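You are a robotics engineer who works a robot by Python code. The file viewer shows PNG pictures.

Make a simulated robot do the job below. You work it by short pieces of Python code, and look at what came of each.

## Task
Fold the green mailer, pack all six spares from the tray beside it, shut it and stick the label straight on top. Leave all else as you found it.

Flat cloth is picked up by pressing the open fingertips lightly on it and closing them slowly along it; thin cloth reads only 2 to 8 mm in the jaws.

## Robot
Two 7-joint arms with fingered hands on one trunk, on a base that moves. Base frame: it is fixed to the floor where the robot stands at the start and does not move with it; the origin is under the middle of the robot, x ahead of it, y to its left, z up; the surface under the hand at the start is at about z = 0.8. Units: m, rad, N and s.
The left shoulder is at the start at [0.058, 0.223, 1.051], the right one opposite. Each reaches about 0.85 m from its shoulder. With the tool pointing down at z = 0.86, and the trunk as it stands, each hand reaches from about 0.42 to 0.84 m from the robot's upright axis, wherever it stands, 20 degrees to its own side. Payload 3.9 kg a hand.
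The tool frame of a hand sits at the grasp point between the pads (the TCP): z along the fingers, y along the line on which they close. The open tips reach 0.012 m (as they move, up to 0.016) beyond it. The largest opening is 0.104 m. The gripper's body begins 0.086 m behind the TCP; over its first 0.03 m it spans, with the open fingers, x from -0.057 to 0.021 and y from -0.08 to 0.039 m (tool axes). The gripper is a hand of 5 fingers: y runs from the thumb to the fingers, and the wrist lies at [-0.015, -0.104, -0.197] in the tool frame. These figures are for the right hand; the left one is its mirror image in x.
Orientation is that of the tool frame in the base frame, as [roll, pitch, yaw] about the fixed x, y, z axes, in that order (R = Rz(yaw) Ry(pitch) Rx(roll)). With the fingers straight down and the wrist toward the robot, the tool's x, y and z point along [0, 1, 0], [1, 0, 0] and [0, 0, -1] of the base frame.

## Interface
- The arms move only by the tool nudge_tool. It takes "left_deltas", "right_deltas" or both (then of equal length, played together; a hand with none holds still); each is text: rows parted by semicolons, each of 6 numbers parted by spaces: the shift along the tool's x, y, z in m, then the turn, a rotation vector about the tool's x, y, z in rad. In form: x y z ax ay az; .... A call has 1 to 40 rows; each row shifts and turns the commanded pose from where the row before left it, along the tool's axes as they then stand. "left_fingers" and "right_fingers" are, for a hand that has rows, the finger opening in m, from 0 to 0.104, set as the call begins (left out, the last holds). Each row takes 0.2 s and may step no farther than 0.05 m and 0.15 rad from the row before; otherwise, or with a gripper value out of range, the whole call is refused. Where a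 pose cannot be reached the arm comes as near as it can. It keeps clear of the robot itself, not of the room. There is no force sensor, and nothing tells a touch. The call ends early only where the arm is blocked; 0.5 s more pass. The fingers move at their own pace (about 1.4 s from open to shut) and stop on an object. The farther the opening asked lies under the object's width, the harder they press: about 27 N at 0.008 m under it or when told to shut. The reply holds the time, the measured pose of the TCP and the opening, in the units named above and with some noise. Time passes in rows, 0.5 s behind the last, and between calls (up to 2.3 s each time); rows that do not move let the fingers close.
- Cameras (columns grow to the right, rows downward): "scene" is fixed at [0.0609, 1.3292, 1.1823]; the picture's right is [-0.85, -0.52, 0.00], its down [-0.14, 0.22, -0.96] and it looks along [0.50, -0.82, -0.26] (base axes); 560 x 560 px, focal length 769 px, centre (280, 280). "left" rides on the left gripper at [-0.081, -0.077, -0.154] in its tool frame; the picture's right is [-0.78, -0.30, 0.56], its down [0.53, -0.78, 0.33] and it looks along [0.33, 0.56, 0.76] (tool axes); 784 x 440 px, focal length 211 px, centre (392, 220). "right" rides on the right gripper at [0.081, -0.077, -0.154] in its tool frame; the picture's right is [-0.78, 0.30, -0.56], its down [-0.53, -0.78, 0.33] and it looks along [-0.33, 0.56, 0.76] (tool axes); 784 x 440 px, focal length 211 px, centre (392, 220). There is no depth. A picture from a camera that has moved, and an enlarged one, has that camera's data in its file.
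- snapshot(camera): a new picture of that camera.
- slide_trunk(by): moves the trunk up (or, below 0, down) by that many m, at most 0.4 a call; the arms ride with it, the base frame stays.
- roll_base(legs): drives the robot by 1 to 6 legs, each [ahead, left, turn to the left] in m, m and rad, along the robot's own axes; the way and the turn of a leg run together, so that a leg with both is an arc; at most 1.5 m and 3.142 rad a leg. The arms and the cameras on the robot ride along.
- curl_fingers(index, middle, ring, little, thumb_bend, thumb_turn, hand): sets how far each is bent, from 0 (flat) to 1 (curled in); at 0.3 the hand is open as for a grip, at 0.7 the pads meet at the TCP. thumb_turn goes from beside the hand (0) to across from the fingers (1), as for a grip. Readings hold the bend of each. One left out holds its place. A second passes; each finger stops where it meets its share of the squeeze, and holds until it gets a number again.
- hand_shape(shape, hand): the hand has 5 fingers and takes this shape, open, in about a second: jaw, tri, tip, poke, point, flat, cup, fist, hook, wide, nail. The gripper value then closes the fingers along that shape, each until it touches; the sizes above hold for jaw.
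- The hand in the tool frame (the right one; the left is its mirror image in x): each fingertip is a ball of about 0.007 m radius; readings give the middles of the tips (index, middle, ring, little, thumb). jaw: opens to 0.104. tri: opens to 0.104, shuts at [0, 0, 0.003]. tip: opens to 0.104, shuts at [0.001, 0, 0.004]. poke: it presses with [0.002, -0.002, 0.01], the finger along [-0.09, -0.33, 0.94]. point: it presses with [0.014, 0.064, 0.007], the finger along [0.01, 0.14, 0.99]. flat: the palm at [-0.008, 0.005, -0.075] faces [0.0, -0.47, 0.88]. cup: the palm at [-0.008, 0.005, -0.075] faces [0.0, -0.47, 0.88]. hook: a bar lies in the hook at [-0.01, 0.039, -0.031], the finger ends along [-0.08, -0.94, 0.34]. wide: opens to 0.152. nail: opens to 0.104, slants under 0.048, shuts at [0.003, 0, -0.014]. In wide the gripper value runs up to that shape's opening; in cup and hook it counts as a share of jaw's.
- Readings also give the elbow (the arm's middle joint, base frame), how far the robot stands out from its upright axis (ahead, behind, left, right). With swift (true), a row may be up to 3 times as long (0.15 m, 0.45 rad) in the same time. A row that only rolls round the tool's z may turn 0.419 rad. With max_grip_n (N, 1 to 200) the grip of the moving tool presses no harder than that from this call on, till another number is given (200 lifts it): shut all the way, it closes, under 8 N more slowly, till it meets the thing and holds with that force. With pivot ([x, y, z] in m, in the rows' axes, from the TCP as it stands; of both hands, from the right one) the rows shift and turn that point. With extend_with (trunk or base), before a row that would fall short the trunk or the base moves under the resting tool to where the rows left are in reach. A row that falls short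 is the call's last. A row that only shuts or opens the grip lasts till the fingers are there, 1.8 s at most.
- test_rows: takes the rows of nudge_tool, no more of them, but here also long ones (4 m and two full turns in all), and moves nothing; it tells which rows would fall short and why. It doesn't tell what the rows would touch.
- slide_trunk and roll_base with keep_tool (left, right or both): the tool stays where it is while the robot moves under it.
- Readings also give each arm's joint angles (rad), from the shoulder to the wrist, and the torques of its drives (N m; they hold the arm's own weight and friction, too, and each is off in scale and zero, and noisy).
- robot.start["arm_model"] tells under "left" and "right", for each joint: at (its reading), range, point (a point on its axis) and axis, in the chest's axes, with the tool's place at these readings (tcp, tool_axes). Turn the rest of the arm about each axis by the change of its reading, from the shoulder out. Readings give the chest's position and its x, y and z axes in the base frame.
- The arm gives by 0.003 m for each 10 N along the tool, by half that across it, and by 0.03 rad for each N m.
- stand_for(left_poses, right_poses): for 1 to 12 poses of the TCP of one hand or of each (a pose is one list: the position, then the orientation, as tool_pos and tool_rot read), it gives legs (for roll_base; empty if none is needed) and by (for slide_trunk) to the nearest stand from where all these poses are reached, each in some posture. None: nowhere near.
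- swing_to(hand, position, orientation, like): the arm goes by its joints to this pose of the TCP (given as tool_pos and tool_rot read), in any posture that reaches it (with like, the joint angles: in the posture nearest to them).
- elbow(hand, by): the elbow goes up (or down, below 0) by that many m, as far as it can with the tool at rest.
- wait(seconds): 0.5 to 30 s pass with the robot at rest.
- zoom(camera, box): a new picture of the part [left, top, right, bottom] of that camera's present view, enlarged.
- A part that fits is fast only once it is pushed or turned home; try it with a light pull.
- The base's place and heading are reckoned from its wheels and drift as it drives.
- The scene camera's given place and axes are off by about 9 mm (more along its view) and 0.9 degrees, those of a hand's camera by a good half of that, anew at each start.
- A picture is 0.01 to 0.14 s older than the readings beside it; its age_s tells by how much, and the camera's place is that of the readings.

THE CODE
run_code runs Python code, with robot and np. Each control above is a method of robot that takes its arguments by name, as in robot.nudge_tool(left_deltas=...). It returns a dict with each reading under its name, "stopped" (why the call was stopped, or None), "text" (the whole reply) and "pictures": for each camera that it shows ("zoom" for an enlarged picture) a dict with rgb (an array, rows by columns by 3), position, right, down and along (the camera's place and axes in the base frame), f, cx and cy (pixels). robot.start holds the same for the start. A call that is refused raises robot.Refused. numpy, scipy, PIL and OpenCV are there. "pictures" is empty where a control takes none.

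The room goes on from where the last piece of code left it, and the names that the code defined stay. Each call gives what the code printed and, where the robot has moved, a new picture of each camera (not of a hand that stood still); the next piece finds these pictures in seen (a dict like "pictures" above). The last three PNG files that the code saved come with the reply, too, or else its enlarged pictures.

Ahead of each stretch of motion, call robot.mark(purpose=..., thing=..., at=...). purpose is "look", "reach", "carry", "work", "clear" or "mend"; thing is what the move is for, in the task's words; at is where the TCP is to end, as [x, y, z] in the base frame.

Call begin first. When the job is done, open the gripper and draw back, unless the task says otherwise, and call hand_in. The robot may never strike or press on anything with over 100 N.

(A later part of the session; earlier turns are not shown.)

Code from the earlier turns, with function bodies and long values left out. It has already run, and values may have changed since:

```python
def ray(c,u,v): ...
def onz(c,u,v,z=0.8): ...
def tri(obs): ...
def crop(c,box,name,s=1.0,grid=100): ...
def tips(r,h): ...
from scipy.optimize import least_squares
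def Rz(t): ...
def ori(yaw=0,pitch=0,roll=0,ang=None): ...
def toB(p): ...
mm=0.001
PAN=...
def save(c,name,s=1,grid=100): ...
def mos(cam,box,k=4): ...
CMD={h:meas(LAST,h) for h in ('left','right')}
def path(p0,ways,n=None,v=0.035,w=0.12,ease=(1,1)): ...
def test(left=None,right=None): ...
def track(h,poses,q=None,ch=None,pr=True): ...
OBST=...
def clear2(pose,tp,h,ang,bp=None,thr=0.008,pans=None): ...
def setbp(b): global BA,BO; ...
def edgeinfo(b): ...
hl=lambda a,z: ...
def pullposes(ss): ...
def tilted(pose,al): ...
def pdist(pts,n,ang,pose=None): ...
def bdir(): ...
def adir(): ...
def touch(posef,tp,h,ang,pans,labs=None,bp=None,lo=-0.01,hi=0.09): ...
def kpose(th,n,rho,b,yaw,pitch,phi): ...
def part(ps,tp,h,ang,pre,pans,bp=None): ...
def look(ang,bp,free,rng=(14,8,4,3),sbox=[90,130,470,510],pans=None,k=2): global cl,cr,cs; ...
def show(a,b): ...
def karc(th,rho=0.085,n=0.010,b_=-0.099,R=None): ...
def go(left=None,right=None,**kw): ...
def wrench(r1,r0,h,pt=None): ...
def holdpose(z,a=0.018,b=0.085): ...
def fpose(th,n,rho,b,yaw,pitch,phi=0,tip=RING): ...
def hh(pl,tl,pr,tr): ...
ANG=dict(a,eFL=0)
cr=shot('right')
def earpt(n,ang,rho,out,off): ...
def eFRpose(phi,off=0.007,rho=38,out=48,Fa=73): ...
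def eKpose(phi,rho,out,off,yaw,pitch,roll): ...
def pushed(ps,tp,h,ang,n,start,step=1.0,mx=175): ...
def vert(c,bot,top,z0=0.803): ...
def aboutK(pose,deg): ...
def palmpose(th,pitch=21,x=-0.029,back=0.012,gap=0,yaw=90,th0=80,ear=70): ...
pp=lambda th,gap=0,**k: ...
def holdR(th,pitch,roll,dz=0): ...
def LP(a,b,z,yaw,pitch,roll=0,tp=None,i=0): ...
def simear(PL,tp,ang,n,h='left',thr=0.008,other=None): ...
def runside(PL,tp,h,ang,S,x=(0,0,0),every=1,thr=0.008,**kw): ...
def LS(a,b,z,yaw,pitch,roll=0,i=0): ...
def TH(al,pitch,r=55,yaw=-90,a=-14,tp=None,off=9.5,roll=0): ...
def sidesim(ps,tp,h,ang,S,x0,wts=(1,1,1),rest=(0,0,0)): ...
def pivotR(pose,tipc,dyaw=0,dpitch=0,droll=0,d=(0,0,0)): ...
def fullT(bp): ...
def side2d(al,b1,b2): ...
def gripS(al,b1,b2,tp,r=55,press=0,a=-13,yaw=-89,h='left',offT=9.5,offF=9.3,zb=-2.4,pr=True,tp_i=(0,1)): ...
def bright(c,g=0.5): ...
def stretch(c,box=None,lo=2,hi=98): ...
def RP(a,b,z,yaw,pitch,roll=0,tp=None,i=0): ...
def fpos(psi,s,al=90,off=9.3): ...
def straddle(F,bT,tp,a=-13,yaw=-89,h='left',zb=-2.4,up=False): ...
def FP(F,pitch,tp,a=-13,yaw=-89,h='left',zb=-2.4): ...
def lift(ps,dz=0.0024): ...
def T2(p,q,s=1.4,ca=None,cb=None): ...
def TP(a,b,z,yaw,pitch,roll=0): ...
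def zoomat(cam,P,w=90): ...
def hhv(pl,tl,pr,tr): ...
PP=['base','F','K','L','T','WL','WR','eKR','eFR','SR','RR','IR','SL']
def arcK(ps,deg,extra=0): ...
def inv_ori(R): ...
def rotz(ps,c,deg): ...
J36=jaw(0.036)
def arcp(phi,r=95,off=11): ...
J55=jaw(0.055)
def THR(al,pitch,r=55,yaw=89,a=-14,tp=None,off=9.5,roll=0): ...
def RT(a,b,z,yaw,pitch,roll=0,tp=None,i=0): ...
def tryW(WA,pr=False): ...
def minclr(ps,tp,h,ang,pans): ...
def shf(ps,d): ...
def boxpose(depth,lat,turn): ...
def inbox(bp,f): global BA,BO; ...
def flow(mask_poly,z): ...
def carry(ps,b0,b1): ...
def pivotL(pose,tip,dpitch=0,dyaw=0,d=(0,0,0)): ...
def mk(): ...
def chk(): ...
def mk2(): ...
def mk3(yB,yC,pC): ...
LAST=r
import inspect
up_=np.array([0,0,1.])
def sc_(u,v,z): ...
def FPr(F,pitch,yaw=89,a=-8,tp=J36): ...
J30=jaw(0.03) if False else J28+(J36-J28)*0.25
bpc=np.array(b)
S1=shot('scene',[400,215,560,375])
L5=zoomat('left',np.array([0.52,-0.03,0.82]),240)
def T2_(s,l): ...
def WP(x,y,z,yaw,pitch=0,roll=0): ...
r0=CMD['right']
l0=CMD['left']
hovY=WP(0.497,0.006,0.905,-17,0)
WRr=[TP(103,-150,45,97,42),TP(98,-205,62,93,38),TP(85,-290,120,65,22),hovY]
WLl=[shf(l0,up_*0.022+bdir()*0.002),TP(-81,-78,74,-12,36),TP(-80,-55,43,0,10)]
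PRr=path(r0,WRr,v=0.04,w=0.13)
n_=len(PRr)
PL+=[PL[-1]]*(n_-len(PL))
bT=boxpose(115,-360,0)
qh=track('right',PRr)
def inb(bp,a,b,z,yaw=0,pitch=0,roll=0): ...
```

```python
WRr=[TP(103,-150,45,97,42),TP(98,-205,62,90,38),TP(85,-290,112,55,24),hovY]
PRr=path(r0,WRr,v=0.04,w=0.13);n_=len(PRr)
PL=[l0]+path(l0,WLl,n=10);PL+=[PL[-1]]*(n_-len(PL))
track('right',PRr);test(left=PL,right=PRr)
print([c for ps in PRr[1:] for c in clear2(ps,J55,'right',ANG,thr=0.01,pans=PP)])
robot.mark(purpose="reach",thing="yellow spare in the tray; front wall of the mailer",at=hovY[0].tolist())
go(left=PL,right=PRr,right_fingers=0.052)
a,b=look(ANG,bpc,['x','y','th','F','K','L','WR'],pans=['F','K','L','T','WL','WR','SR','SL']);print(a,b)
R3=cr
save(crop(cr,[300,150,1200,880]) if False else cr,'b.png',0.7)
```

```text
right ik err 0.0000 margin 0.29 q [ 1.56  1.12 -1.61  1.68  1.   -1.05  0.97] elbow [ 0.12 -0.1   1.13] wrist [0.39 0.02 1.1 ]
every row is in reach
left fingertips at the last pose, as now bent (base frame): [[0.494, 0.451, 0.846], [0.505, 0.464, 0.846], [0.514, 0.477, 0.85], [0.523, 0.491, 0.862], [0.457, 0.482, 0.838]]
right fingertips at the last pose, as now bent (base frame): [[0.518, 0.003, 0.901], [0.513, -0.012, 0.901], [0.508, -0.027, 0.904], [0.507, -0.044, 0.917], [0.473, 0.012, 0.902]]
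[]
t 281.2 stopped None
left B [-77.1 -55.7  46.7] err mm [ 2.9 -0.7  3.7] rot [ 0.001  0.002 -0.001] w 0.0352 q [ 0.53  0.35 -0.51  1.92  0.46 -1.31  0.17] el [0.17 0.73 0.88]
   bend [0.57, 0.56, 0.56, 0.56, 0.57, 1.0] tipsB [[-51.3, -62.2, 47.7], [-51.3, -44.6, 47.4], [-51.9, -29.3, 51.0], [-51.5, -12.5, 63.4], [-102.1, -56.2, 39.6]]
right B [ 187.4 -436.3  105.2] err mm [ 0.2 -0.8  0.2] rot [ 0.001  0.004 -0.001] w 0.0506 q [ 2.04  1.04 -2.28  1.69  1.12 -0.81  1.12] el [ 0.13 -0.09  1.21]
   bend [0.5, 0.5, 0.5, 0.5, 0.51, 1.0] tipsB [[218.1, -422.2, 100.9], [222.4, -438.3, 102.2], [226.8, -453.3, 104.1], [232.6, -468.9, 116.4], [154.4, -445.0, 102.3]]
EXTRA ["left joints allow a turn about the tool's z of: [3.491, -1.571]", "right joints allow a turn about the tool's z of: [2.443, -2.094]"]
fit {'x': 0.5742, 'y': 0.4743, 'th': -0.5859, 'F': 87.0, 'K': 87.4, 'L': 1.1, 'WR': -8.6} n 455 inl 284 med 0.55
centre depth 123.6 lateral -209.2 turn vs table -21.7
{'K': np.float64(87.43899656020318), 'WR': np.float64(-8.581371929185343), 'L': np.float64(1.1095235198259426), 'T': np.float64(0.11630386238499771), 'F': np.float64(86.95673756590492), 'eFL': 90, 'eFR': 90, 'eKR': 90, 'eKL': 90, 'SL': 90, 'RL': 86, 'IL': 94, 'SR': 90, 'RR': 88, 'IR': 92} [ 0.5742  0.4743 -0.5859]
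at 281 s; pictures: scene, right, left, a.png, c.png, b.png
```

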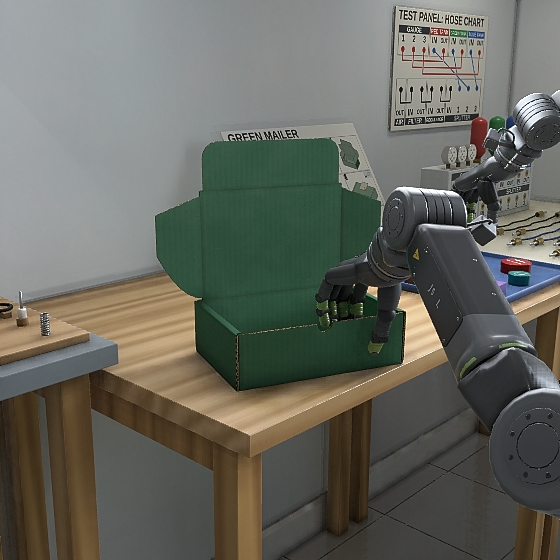

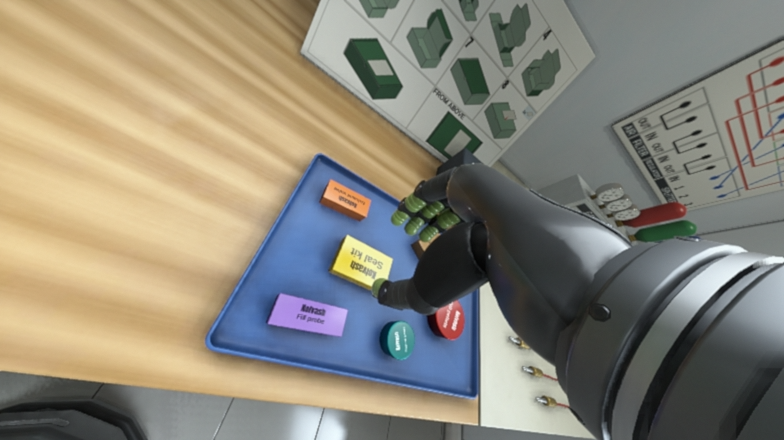

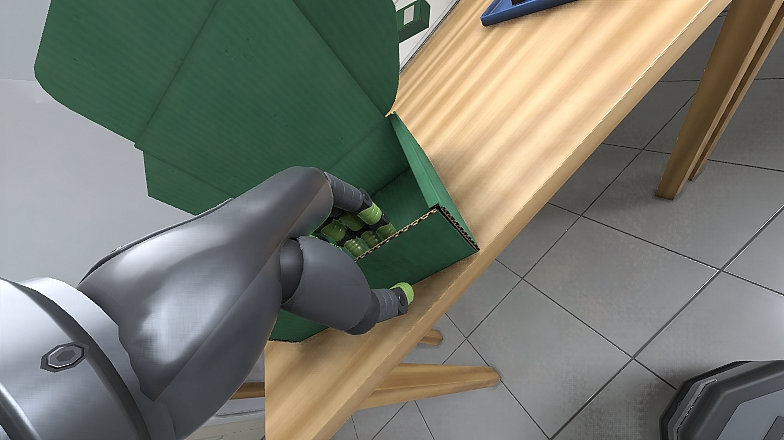

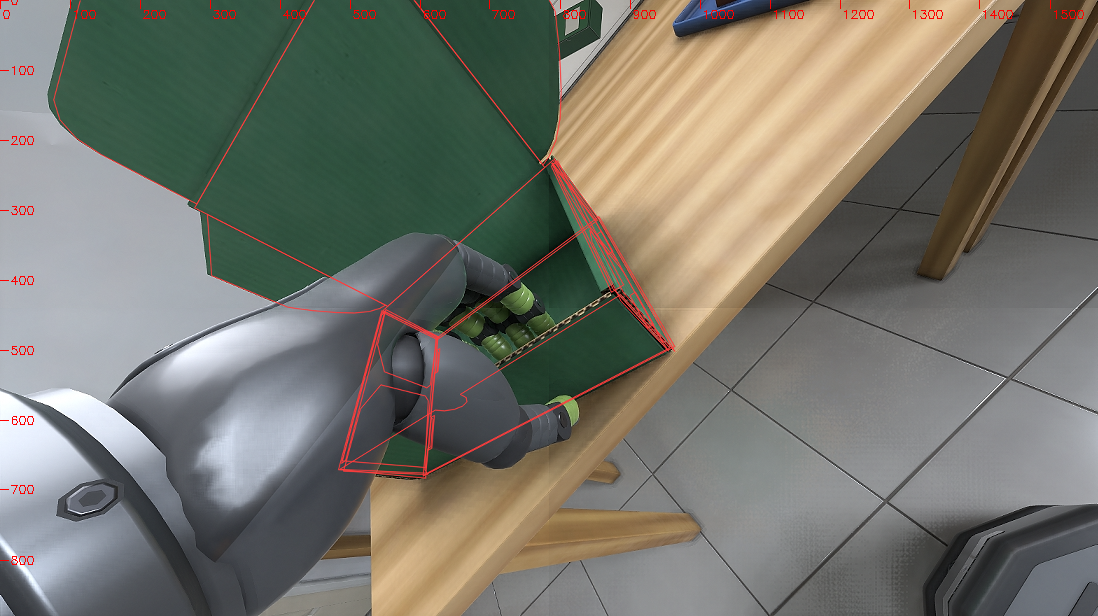

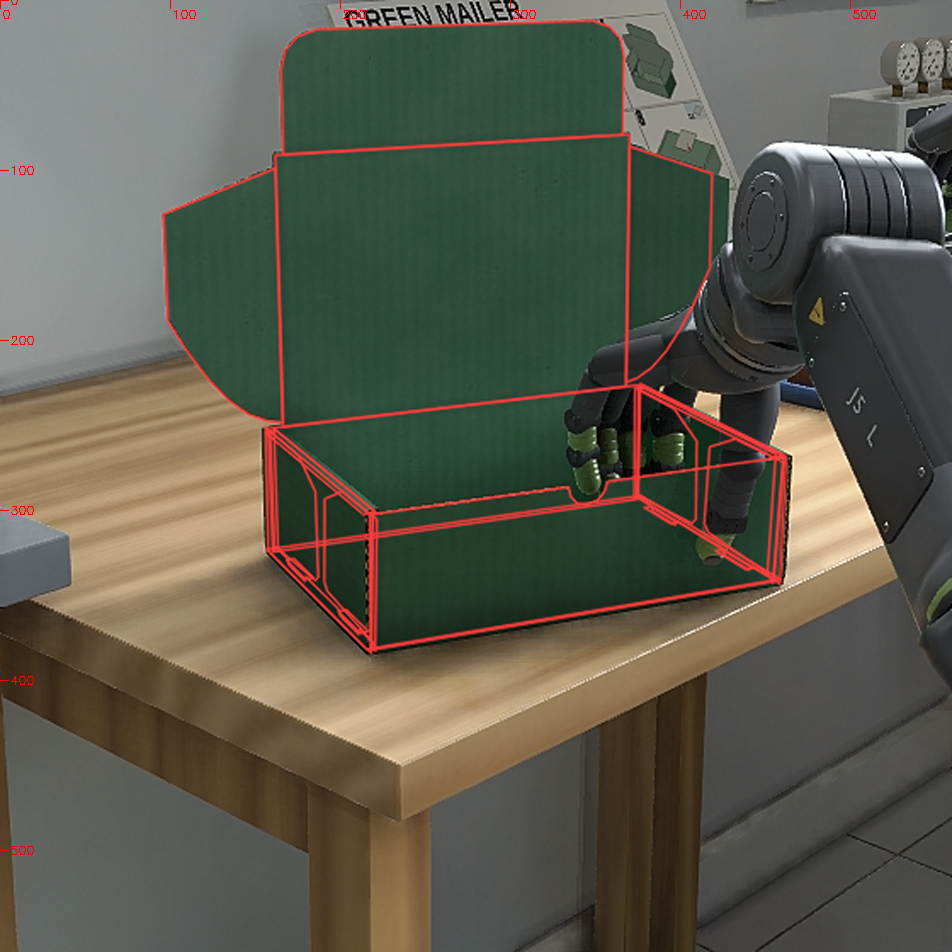

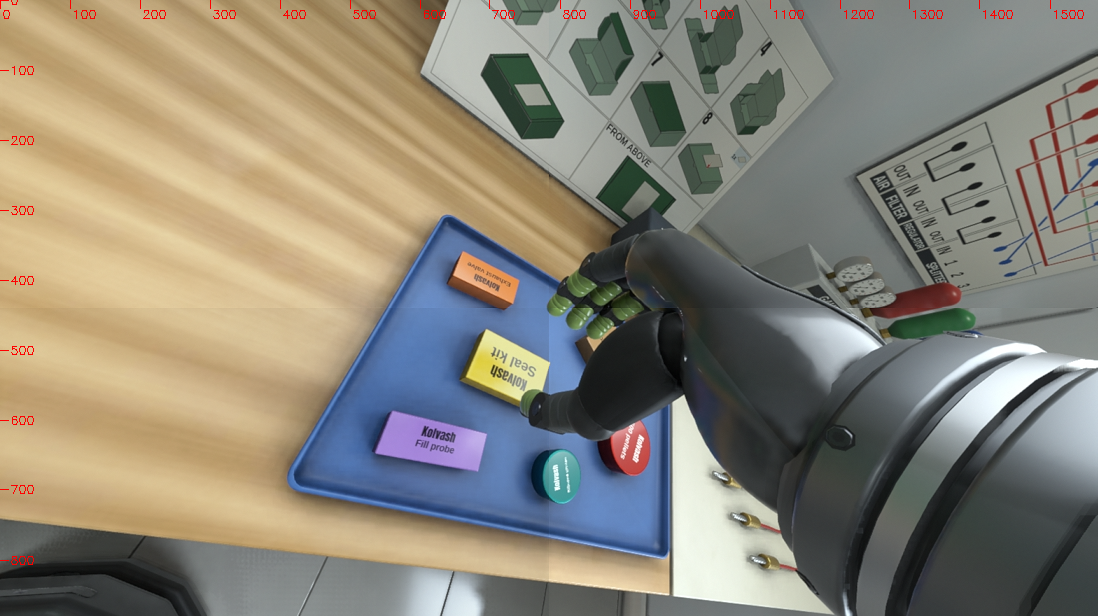

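```python
bpc=np.array([0.5744,0.4738,-0.573]);setbp(bpc);ANG.update(K=87.4,L=1,WR=15,F=88)
l0=CMD['left']
s_=np.linspace(0,1,6)[1:]
ways=[carry(l0,bpc,bpc+(bT-bpc)*t) for t in s_]
PL=path(l0,ways,v=0.024,w=0.08);print(len(PL));test(left=PL);track('left',PL)
robot.mark(purpose="reach",thing="front wall of the green mailer",at=l0[0].tolist())
go(left=[l0],left_fingers=0.0,max_grip_n=14)
```

```text
10
every row is in reach
left fingertips at the last pose, as now bent (base frame): [[0.469, 0.277, 0.846], [0.473, 0.294, 0.846], [0.476, 0.31, 0.85], [0.48, 0.325, 0.862], [0.421, 0.292, 0.838]]
left ik err 0.0000 margin 0.37 q [ 0.73 -0.04 -1.    1.68 -0.08 -1.54  0.89] elbow [0.22 0.59 0.9 ] wrist [0.31 0.33 1.02]
t 282.9 stopped None
left B [-76.6 -56.2  46.3] err mm [ 3.  -0.9  3.3] rot [0.003 0.004 0.001] w 0.0002 q [ 0.53  0.35 -0.51  1.92  0.46 -1.32  0.16] el [0.17 0.73 0.88]
   bend [0.7, 0.7, 0.71, 0.71, 0.7, 1.0] tipsB [[-70.2, -61.5, 43.5], [-71.0, -45.1, 44.3], [-71.3, -28.9, 46.7], [-72.2, -13.4, 59.5], [-83.5, -57.0, 42.5]]
right B [ 187.6 -435.1  103.8] err mm [-0.9 -0.  -1.2] rot [-0.001  0.006 -0.003] w 0.0506 q [ 2.04  1.04 -2.28  1.7   1.12 -0.81  1.13] el [ 0.13 -0.09  1.21]
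   bend [0.5, 0.5, 0.5, 0.5, 0.51, 1.0] tipsB [[218.3, -420.8, 99.6], [222.7, -436.9, 100.9], [227.1, -451.9, 102.7], [233.0, -467.5, 115.0], [154.7, -444.0, 100.9]]
EXTRA ["left joints allow a turn about the tool's z of: [3.491, -1.571]"]
at 283 s; pictures: scene, left
```

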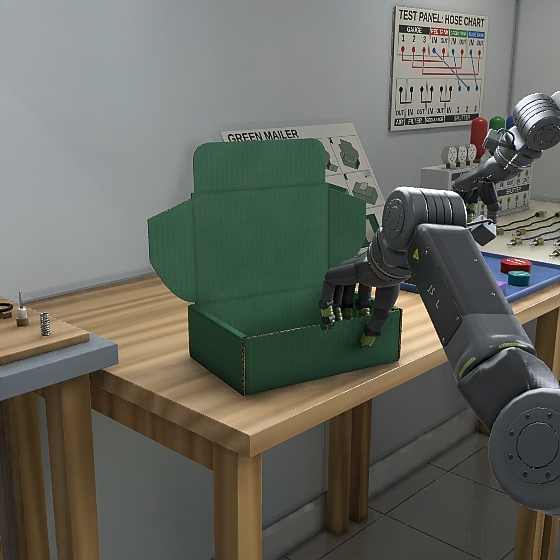

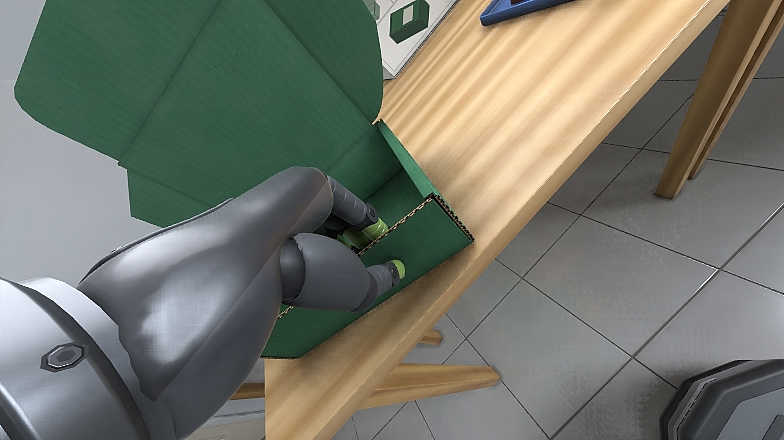

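```python
a,b=look(dict(ANG,K=85),bpc+[0,0.003,0.05],['x','y','th','F','K'],pans=['F','K','L','T','WL','WR','SR','SL']);print(a,b)
```

```text
fit {'x': 0.5755, 'y': 0.4816, 'th': -0.4729, 'F': 88.5, 'K': 87.4} n 470 inl 298 med 0.68
centre depth 123.4 lateral -201.7 turn vs table -15.2
{'K': np.float64(87.44476824497305), 'WR': 15, 'L': 1, 'T': np.float64(0.11630386238499771), 'F': np.float64(88.48289001995708), 'eFL': 90, 'eFR': 90, 'eKR': 90, 'eKL': 90, 'SL': 90, 'RL': 86, 'IL': 94, 'SR': 90, 'RR': 88, 'IR': 92} [ 0.5755  0.4816 -0.4729]
at 283 s; pictures: a.png, b.png, c.png
```

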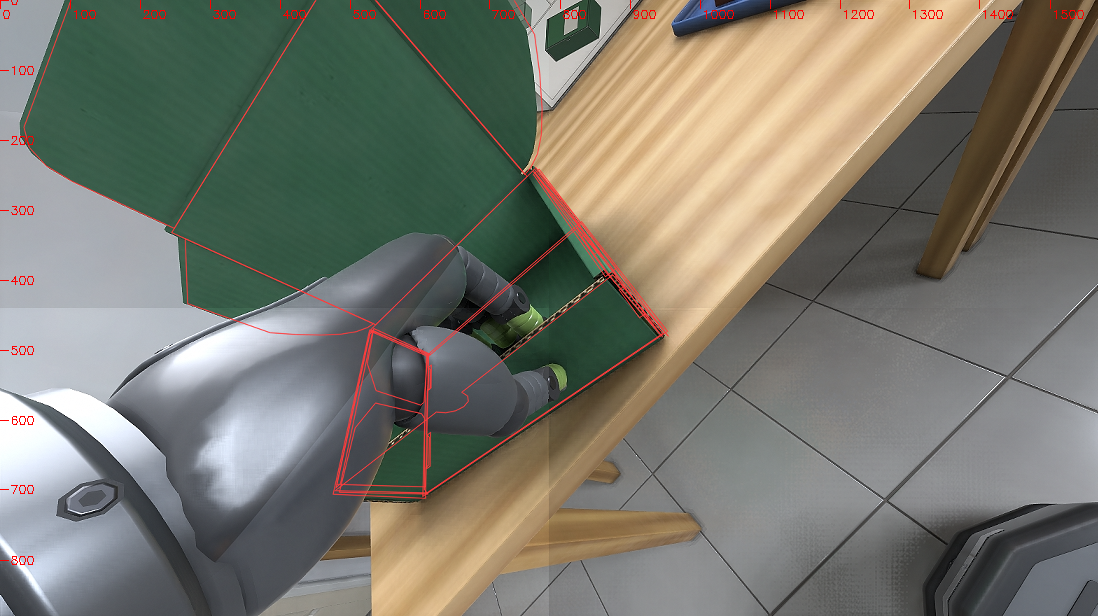

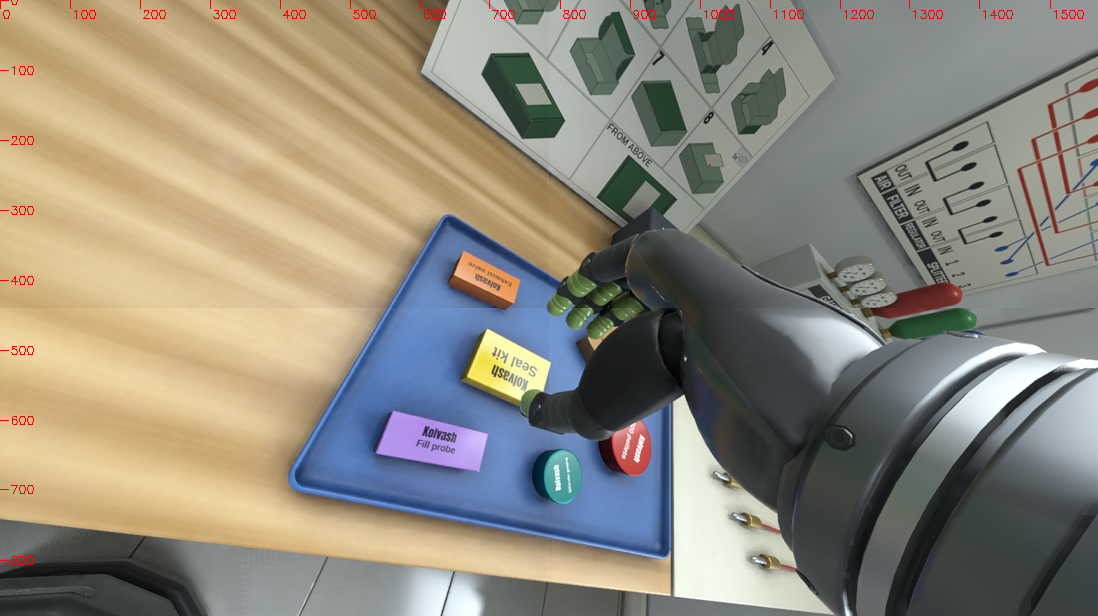

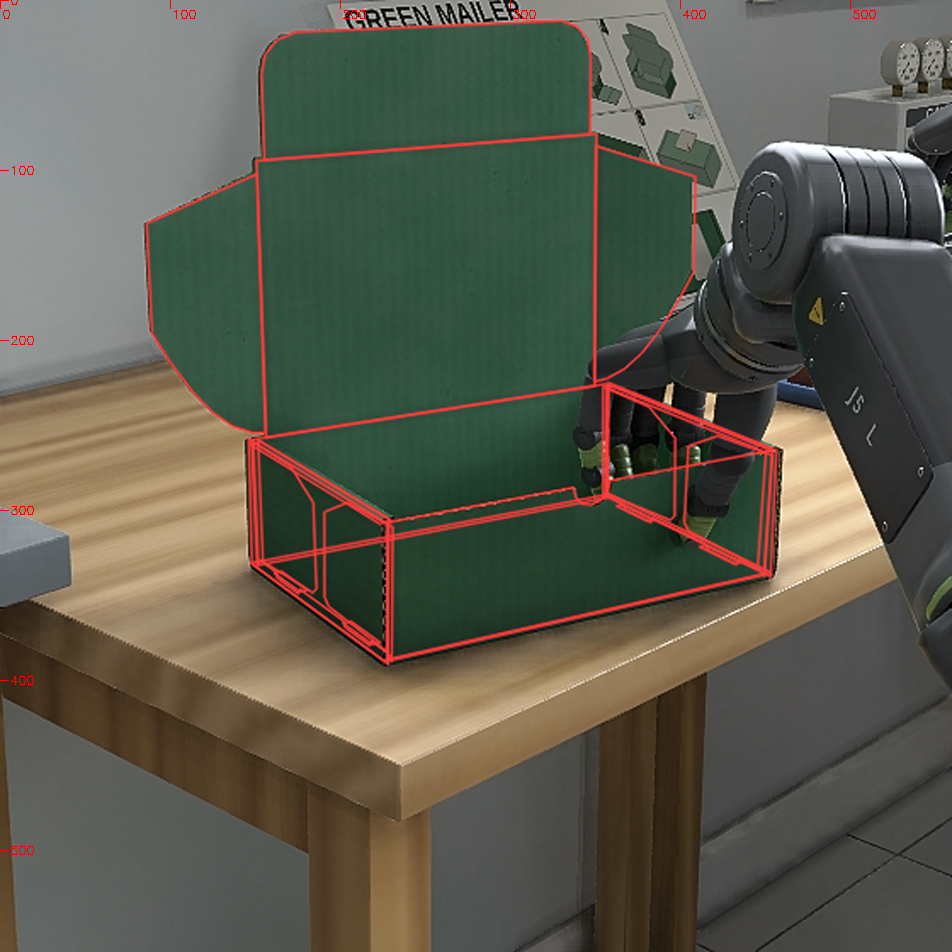

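```python
bpc=np.array(b);setbp(bpc)
l0=CMD['left']
ways=[carry(l0,bpc,bpc+(bT-bpc)*t) for t in s_]
PL=path(l0,ways,v=0.024,w=0.08);print(len(PL));test(left=PL)
robot.mark(purpose="carry",thing="green mailer (to beside the tray)",at=PL[-1][0].tolist())
go(left=PL)
a,b=look(ANG,bT,['x','y','th','F','K'],pans=['F','K','L','T','WL','WR','SR','SL'],sbox=[170,90,550,470]);print(a,b)
```

```text
10
every row is in reach
left fingertips at the last pose, as now bent (base frame): [[0.448, 0.282, 0.842], [0.452, 0.299, 0.843], [0.456, 0.314, 0.846], [0.46, 0.33, 0.858], [0.437, 0.291, 0.842]]
t 285.4 stopped None
left B [ -30.1 -231.5   45. ] err mm [ 1.3 -2.3  2. ] rot [0.008 0.001 0.001] w 0.0 q [ 0.7  -0.03 -0.95  1.71 -0.04 -1.5   0.76] el [0.21 0.6  0.89]
   bend [0.69, 0.71, 0.71, 0.71, 0.7, 1.0] tipsB [[-21.4, -236.3, 42.3], [-26.3, -220.3, 42.0], [-31.7, -204.0, 46.6], [-33.8, -189.0, 58.4], [-36.5, -232.9, 41.0]]
right B [ 145.6 -459.   104.1] err mm [-1.2  0.2 -0.9] rot [-0.002  0.005 -0.002] w 0.0506 q [ 2.04  1.04 -2.28  1.7   1.12 -0.82  1.13] el [ 0.13 -0.09  1.21]
   bend [0.5, 0.5, 0.5, 0.5, 0.51, 1.0] tipsB [[177.5, -447.9, 99.9], [180.3, -464.4, 101.2], [183.2, -479.8, 103.0], [187.5, -495.8, 115.3], [111.9, -464.5, 101.1]]
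EXTRA ["left joints allow a turn about the tool's z of: [2.967, -0.524]"]
fit {'x': 0.5278, 'y': 0.3389, 'th': -0.1027, 'F': 88.3, 'K': 84.3} n 628 inl 372 med 0.77
centre depth 106.2 lateral -351.2 turn vs table 6.0
{'K': np.float64(84.32794623089534), 'WR': 15, 'L': 1, 'T': np.float64(0.11630386238499771), 'F': np.float64(88.29364506196048), 'eFL': 90, 'eFR': 90, 'eKR': 90, 'eKL': 90, 'SL': 90, 'RL': 86, 'IL': 94, 'SR': 90, 'RR': 88, 'IR': 92} [ 0.5278  0.3389 -0.1027]
at 285 s; pictures: scene, left, a.png, b.png, c.png
```

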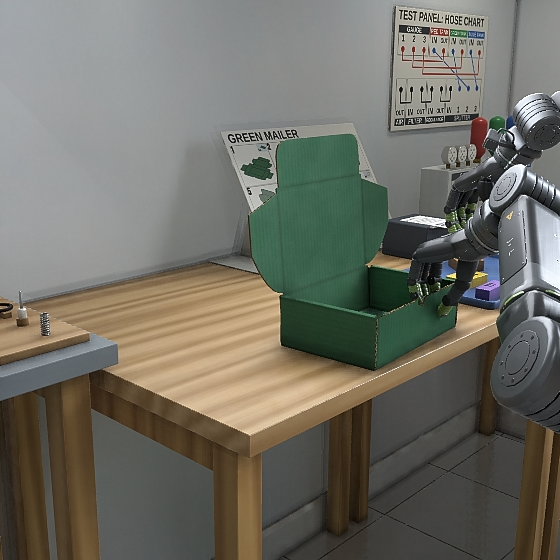

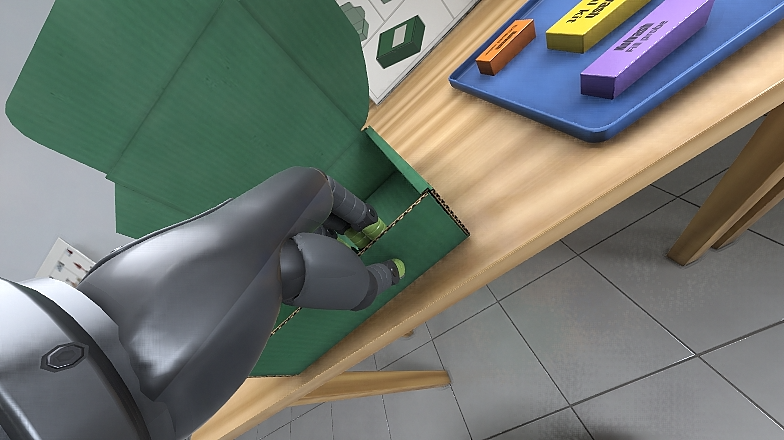

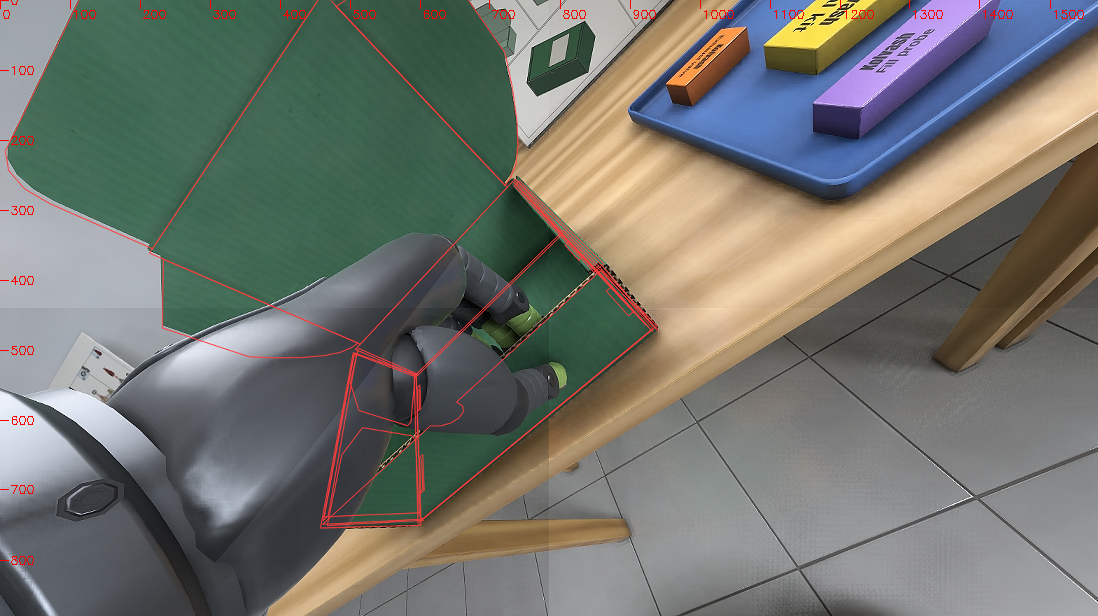

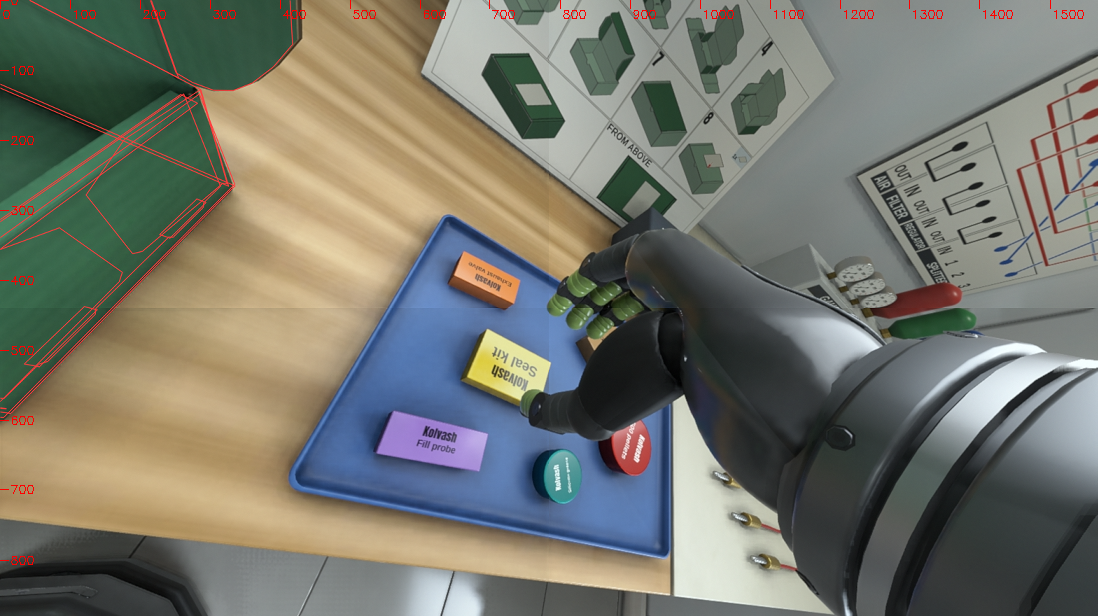

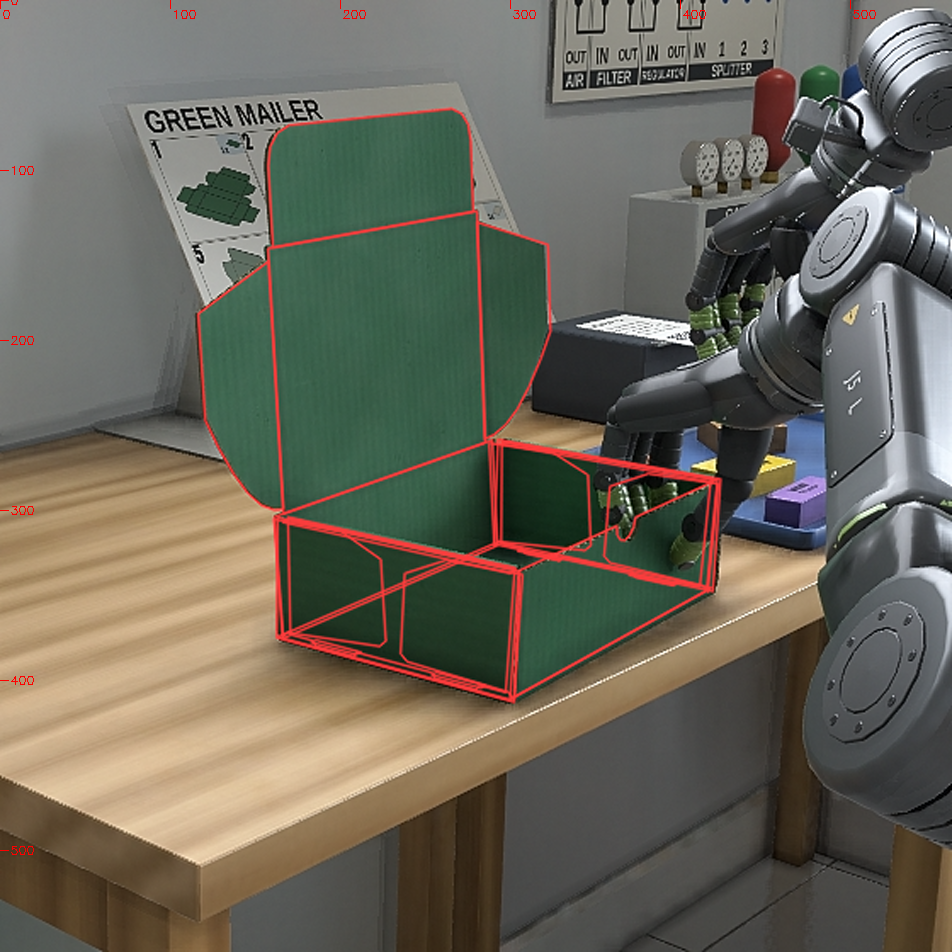

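```python
bpc=np.array(b);setbp(bpc)
Z1=mos('right',[250,170,500,410],2) 
print(Z1['rgb'].shape)
save(Z1,'a.png',1.0 if Z1['rgb'].shape[0]<1000 else 0.7)
L6=mos('left',[440,0,760,150],2);print(L6['rgb'].shape);save(L6,'b.png',0.8)
print(PAN['WR'],PAN['T'],PAN['L'],PAN['K'])
```

```text
(880, 784, 3)
(440, 784, 3)
('L', ((0, -107), (-1, 0)), [(289.5, -107), (269, -169), (212, -169), (195, -159.5), (178, -148), (165, -137), (156, -126), (151, -115), (149.5, -107)]) ('L', ((296.5, 0), (0, -1)), [(296.5, 102.5), (341, 102.5), (351, 100), (358, 93), (361.5, 82), (361.5, -82), (358, -93), (351, -100), (341, -102.5), (296.5, -102.5)]) ('K', ((147, 0), (0, -1)), [(147, -107), (147, 107), (296.5, 107), (296.5, -107)]) ('base', ((76.3, 0), (0, -1)), [(76.3, -115.5), (76.3, 115.5), (147, 115.5), (147, -115.5)])
at 285 s; pictures: a.png, b.png
```

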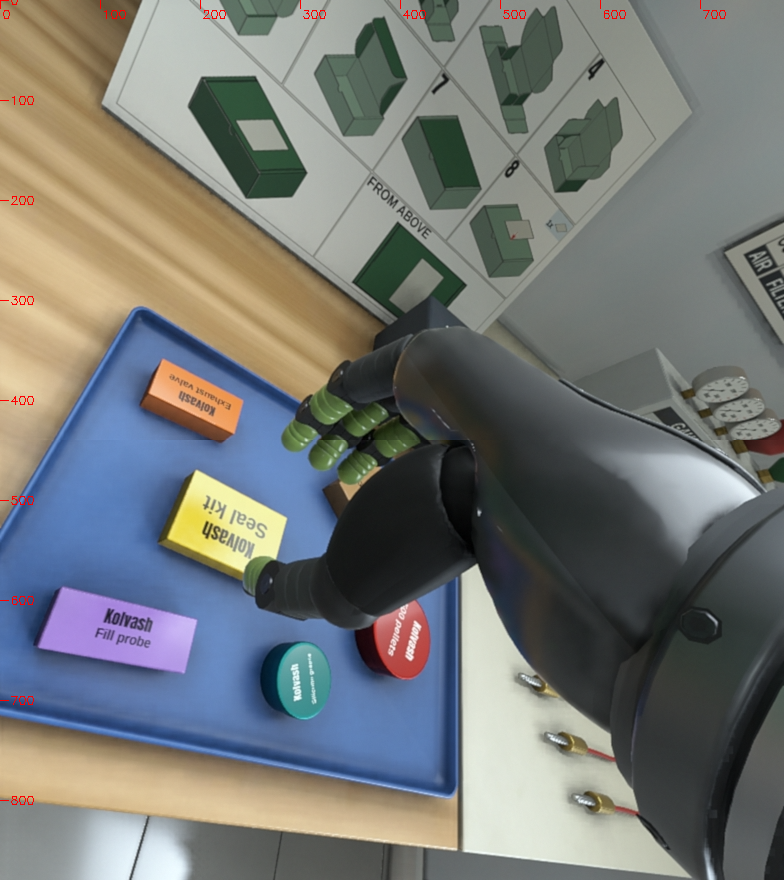

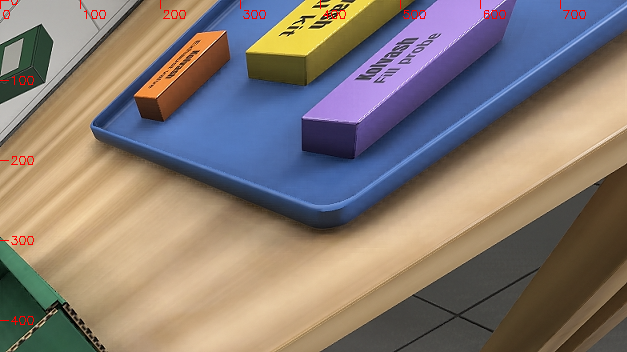

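```python
Zy=zoomat('right',np.array([0.5,0.0,0.815]),130);save(Zy,'a.png',1.3)
Zp=zoomat('right',np.array([0.435,0.02,0.815]),200);save(Zp,'b.png',1.3)
Zo=zoomat('right',np.array([0.57,0.035,0.815]),130);save(Zo,'c.png',1.3)
```

```text
at 285 s; pictures: a.png, b.png, c.png
```

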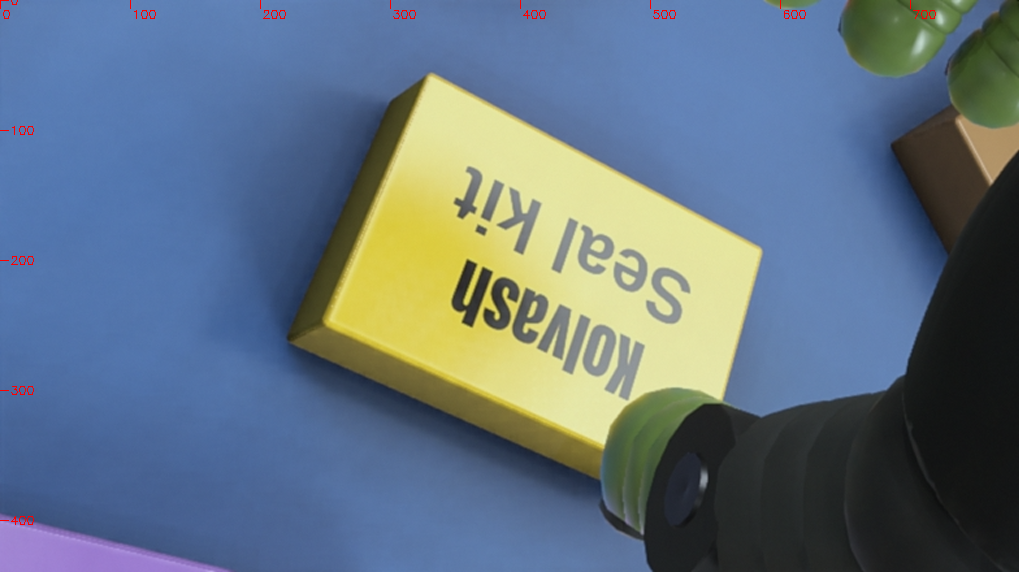

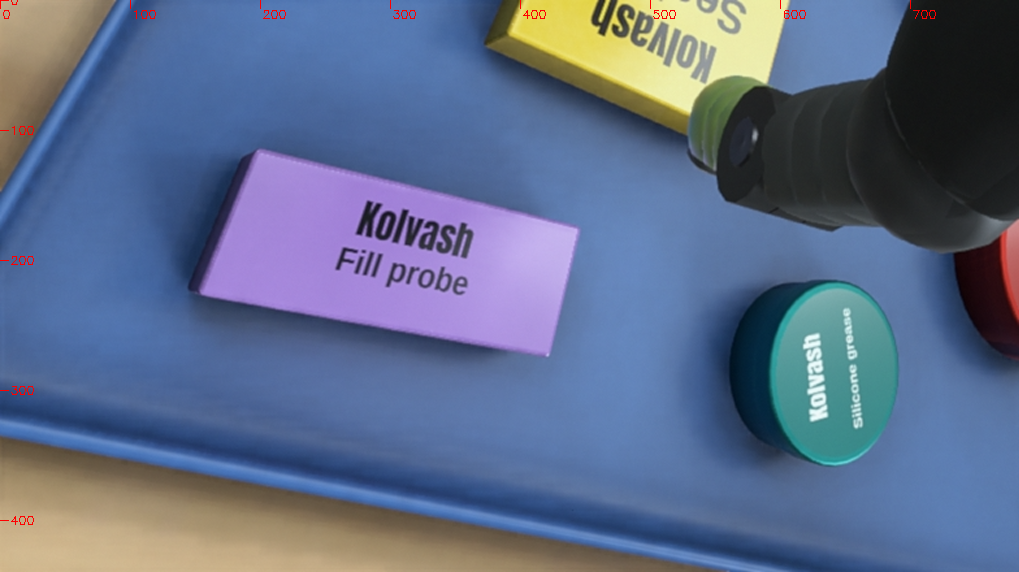

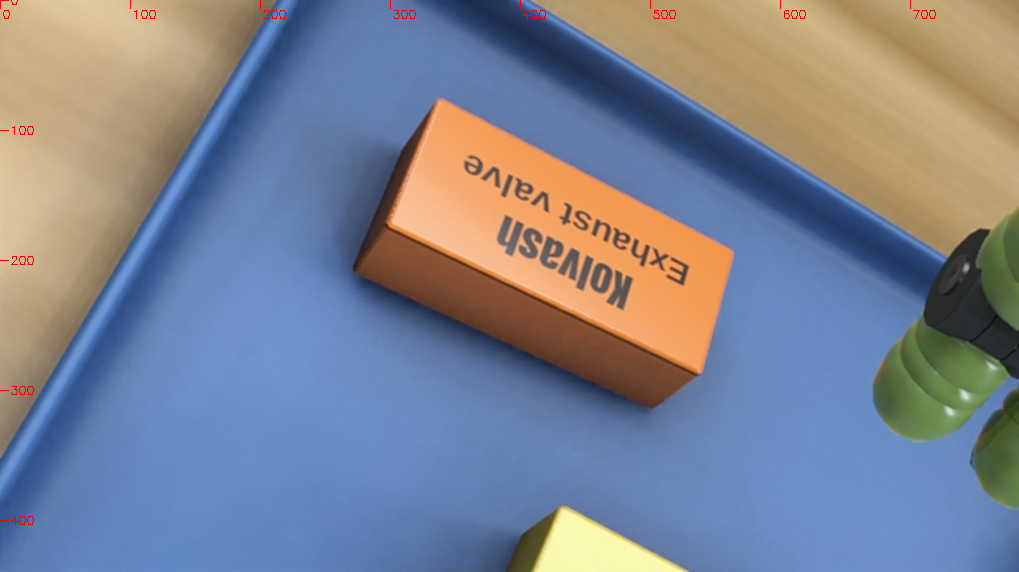

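```python
def cub(x,sx,sy,top,zf):
    return np.r_[x[:2],0]+Rz(x[2])@np.array([sx*x[3]/2,sy*x[4]/2,0])+[0,0,x[5] if top else zf]
def fitcub(obs,x0,zf=0.805,pr=True):
    def rs(x):
        o=[]
        for c,s,wt,L_ in obs:
            for sx,sy,top,u,v in L_:
                P=cub(x,sx,sy,top,x[6]);d=np.array(ray(c,u/s,v/s));d=d/np.linalg.norm(d);w_=P-np.array(c['position']);o+=list(np.cross(d,w_)*1000*wt)
        return np.r_[o,(x[6]-zf)*1000*0.7]
    s_=least_squares(rs,np.r_[x0,zf],x_scale=0.01);x=s_.x
    if pr: print('c',x[:2].round(4),'head',np.degrees(x[2]).round(1),'w,l',(x[3:5]*1000).round(1),'top',x[5].round(4),'floor',x[6].round(4),'rms',np.sqrt(np.mean(s_.fun**2)).round(2))
    return x
print(ray(Zy,100,100))
SP={}
SP['yellow']=fitcub([(Zy,1.3,1,[(1,1,1,430,73),(1,-1,1,763,249),(-1,1,1,324,324),(-1,1,0,288,341),(1,1,0,391,101)]),(L6,0.8,0.3,[(1,1,1,247,54),(-1,1,1,305,57),(1,1,0,249,79),(-1,1,0,305,85)]),(S1,1.8,0.3,[(1,1,1,287,382),(-1,1,1,420,405),(-1,-1,1,552,372),(1,-1,1,422,344),(1,1,0,285,442),(-1,1,0,417,471),(-1,-1,0,549,427)])],[0.5,0,-0.3,0.043,0.062,0.823])
SP['purple']=fitcub([(Zp,1.3,1,[(1,1,1,258,149),(1,-1,1,580,228),(-1,-1,1,550,357),(-1,1,1,198,294),(-1,1,0,189,290),(1,1,0,243,158)]),(L6,0.8,0.3,[(1,1,1,302,119),(-1,1,1,358,123),(1,1,0,302,151),(-1,1,0,355,158)]),(S1,1.8,0.3,[(1,1,1,475,456),(-1,1,1,565,476),(-1,-1,1,671,422),(1,-1,1,585,409),(-1,-1,0,667,488)])],[0.44,0.045,-0.1,0.026,0.072,0.823])
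SP['orange']=fitcub([(Zo,1.3,1,[(1,1,1,440,98),(1,-1,1,735,251),(-1,-1,1,701,374),(-1,1,1,385,224),(-1,1,0,354,270),(-1,-1,0,652,409)]),(L6,0.8,0.3,[(1,1,1,134,96),(-1,1,1,158,96),(-1,-1,1,228,31),(1,-1,1,202,33),(1,1,0,142,118),(-1,1,0,163,121)]),(S1,1.8,0.3,[(-1,-1,1,215,348),(-1,-1,0,213,409)])],[0.575,0.035,-0.2,0.028,0.06,0.823])
for z_ in (0.821,0.823,0.825):
    P_=np.array([onz(Zp,u/1.3,v/1.3,z_) for u,v in [(836,281),(899,372),(832,466),(772,372),(790,305),(880,305),(880,440),(787,440)]])
    s_=least_squares(lambda x:np.linalg.norm(P_[:,:2]-x[:2],axis=1)-x[2],[0.42,-0.06,0.02]);print(z_,s_.x.round(4),onz(S1,752/1.8,372/1.8,z_))
```

```text
[ 0.2925 -0.162  -0.9424]
c [ 0.5006 -0.0053] head -13.4 w,l [44. 69.] top 0.8224 floor 0.8052 rms 0.15
c [0.4396 0.046 ] head -7.2 w,l [25.3 69.1] top 0.8245 floor 0.8053 rms 0.14
c [0.5778 0.0297] head -8.1 w,l [27.1 59. ] top 0.8246 floor 0.8054 rms 0.18
0.821 [ 0.4208 -0.0641  0.02  ] [ 0.4229 -0.0687  0.821 ]
0.823 [ 0.4209 -0.0627  0.0198] [ 0.4209 -0.0608  0.823 ]
0.825 [ 0.4211 -0.0612  0.0196] [ 0.4189 -0.0529  0.825 ]
at 285 s; pictures: none, as the robot has not moved
```

```python
SP['teal']=np.array([0.421,-0.0625,-0.2,0.0396,0.0396,0.823,0.8052])
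def grasp(x,dx=0.006,z=0.8185,head=None,dy=0.0):
    h_=x[2] if head is None else np.radians(head);R=ori(np.degrees(h_),0,0,ang=0.0)
    return (np.r_[x[:2],z]+R[:,0]*dx+R[:,1]*dy,R)
gY=grasp(SP['yellow'])
PRr=path(CMD['right'],[shf(gY,up_*0.03),gY],v=0.02)
bT2=boxpose(135,-352,-4)
l0=CMD['left'];PL=path(l0,[carry(l0,bpc,bT2)],n=len(PRr))
print(len(PRr),(PL[-1][0]-l0[0])*1000)
test(left=PL,right=PRr)
robot.mark(purpose="reach",thing="yellow spare (Seal kit)",at=gY[0].tolist())
go(left=PL,right=PRr,right_fingers=0.056)
a,b=look(ANG,boxpose(135,-352,1),['x','y','th','F','K'],pans=['F','K','L','T','WL','WR','SR','SL'],sbox=[170,90,550,470]);print(a,b)
R4=cr
print(((tips(LAST,'right')-np.r_[SP['yellow'][:2],0.8])@Rz(SP['yellow'][2])*1000).round(1))
save(zoomat('right',np.array([0.5,0.0,0.815]),260),'a.png',1.3)
```

```text
6 [21.1909  8.6497  0.    ]
every row is in reach
left fingertips at the last pose, as now bent (base frame): [[0.469, 0.29, 0.842], [0.475, 0.305, 0.842], [0.48, 0.321, 0.847], [0.487, 0.335, 0.858], [0.46, 0.3, 0.842]]
right fingertips at the last pose, as now bent (base frame): [[0.534, -0.002, 0.815], [0.53, -0.019, 0.815], [0.526, -0.035, 0.818], [0.525, -0.051, 0.831], [0.467, 0.007, 0.816]]
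t 287.1 stopped None
left B [-58.4 -47.7  45.4] err mm [ 0.9 -3.   2.4] rot [ 0.008  0.    -0.007] w 0.0 q [ 0.74  0.04 -0.9   1.68  0.14 -1.37  0.6 ] el [0.22 0.62 0.9 ]
   bend [0.7, 0.71, 0.71, 0.71, 0.7, 1.0] tipsB [[-53.3, -56.3, 42.7], [-50.1, -41.0, 43.0], [-45.7, -23.3, 47.0], [-39.8, -9.2, 58.7], [-64.6, -45.7, 41.4]]
right B [   7.2 -340.8   17.9] err mm [-1.7 -1.5 -0.6] rot [0.005 0.004 0.006] w 0.0549 q [ 1.72  1.03 -2.12  1.58  0.96 -0.68  1.13] el [ 0.14 -0.09  1.16]
   bend [0.49, 0.48, 0.48, 0.49, 0.5, 1.0] tipsB [[42.6, -339.3, 15.2], [41.9, -356.5, 13.1], [39.4, -372.4, 17.2], [38.1, -388.6, 29.8], [-28.5, -336.2, 15.1]]
EXTRA ["left joints allow a turn about the tool's z of: [2.443, -0.873]", "right joints allow a turn about the tool's z of: [2.269, -0.349]"]
fit {'x': 0.5552, 'y': 0.3333, 'th': -0.2578, 'F': 88.1, 'K': 84.4} n 577 inl 362 med 0.71
centre depth 134.1 lateral -351.0 turn vs table -2.9
{'K': np.float64(84.40615344911363), 'WR': 15, 'L': 1, 'T': np.float64(0.11630386238499771), 'F': np.float64(88.14302336234799), 'eFL': 90, 'eFR': 90, 'eKR': 90, 'eKL': 90, 'SL': 90, 'RL': 86, 'IL': 94, 'SR': 90, 'RR': 88, 'IR': 92} [ 0.5552  0.3333 -0.2578]
[[ 33.3  10.4  15.2]
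 [ 34.9  -6.8  13.1]
 [ 34.5 -22.8  17.2]
 [ 35.3 -39.1  29.8]
 [-37.5   4.1  15.1]]
at 287 s; pictures: scene, right, left, b.png, c.png, a.png
```

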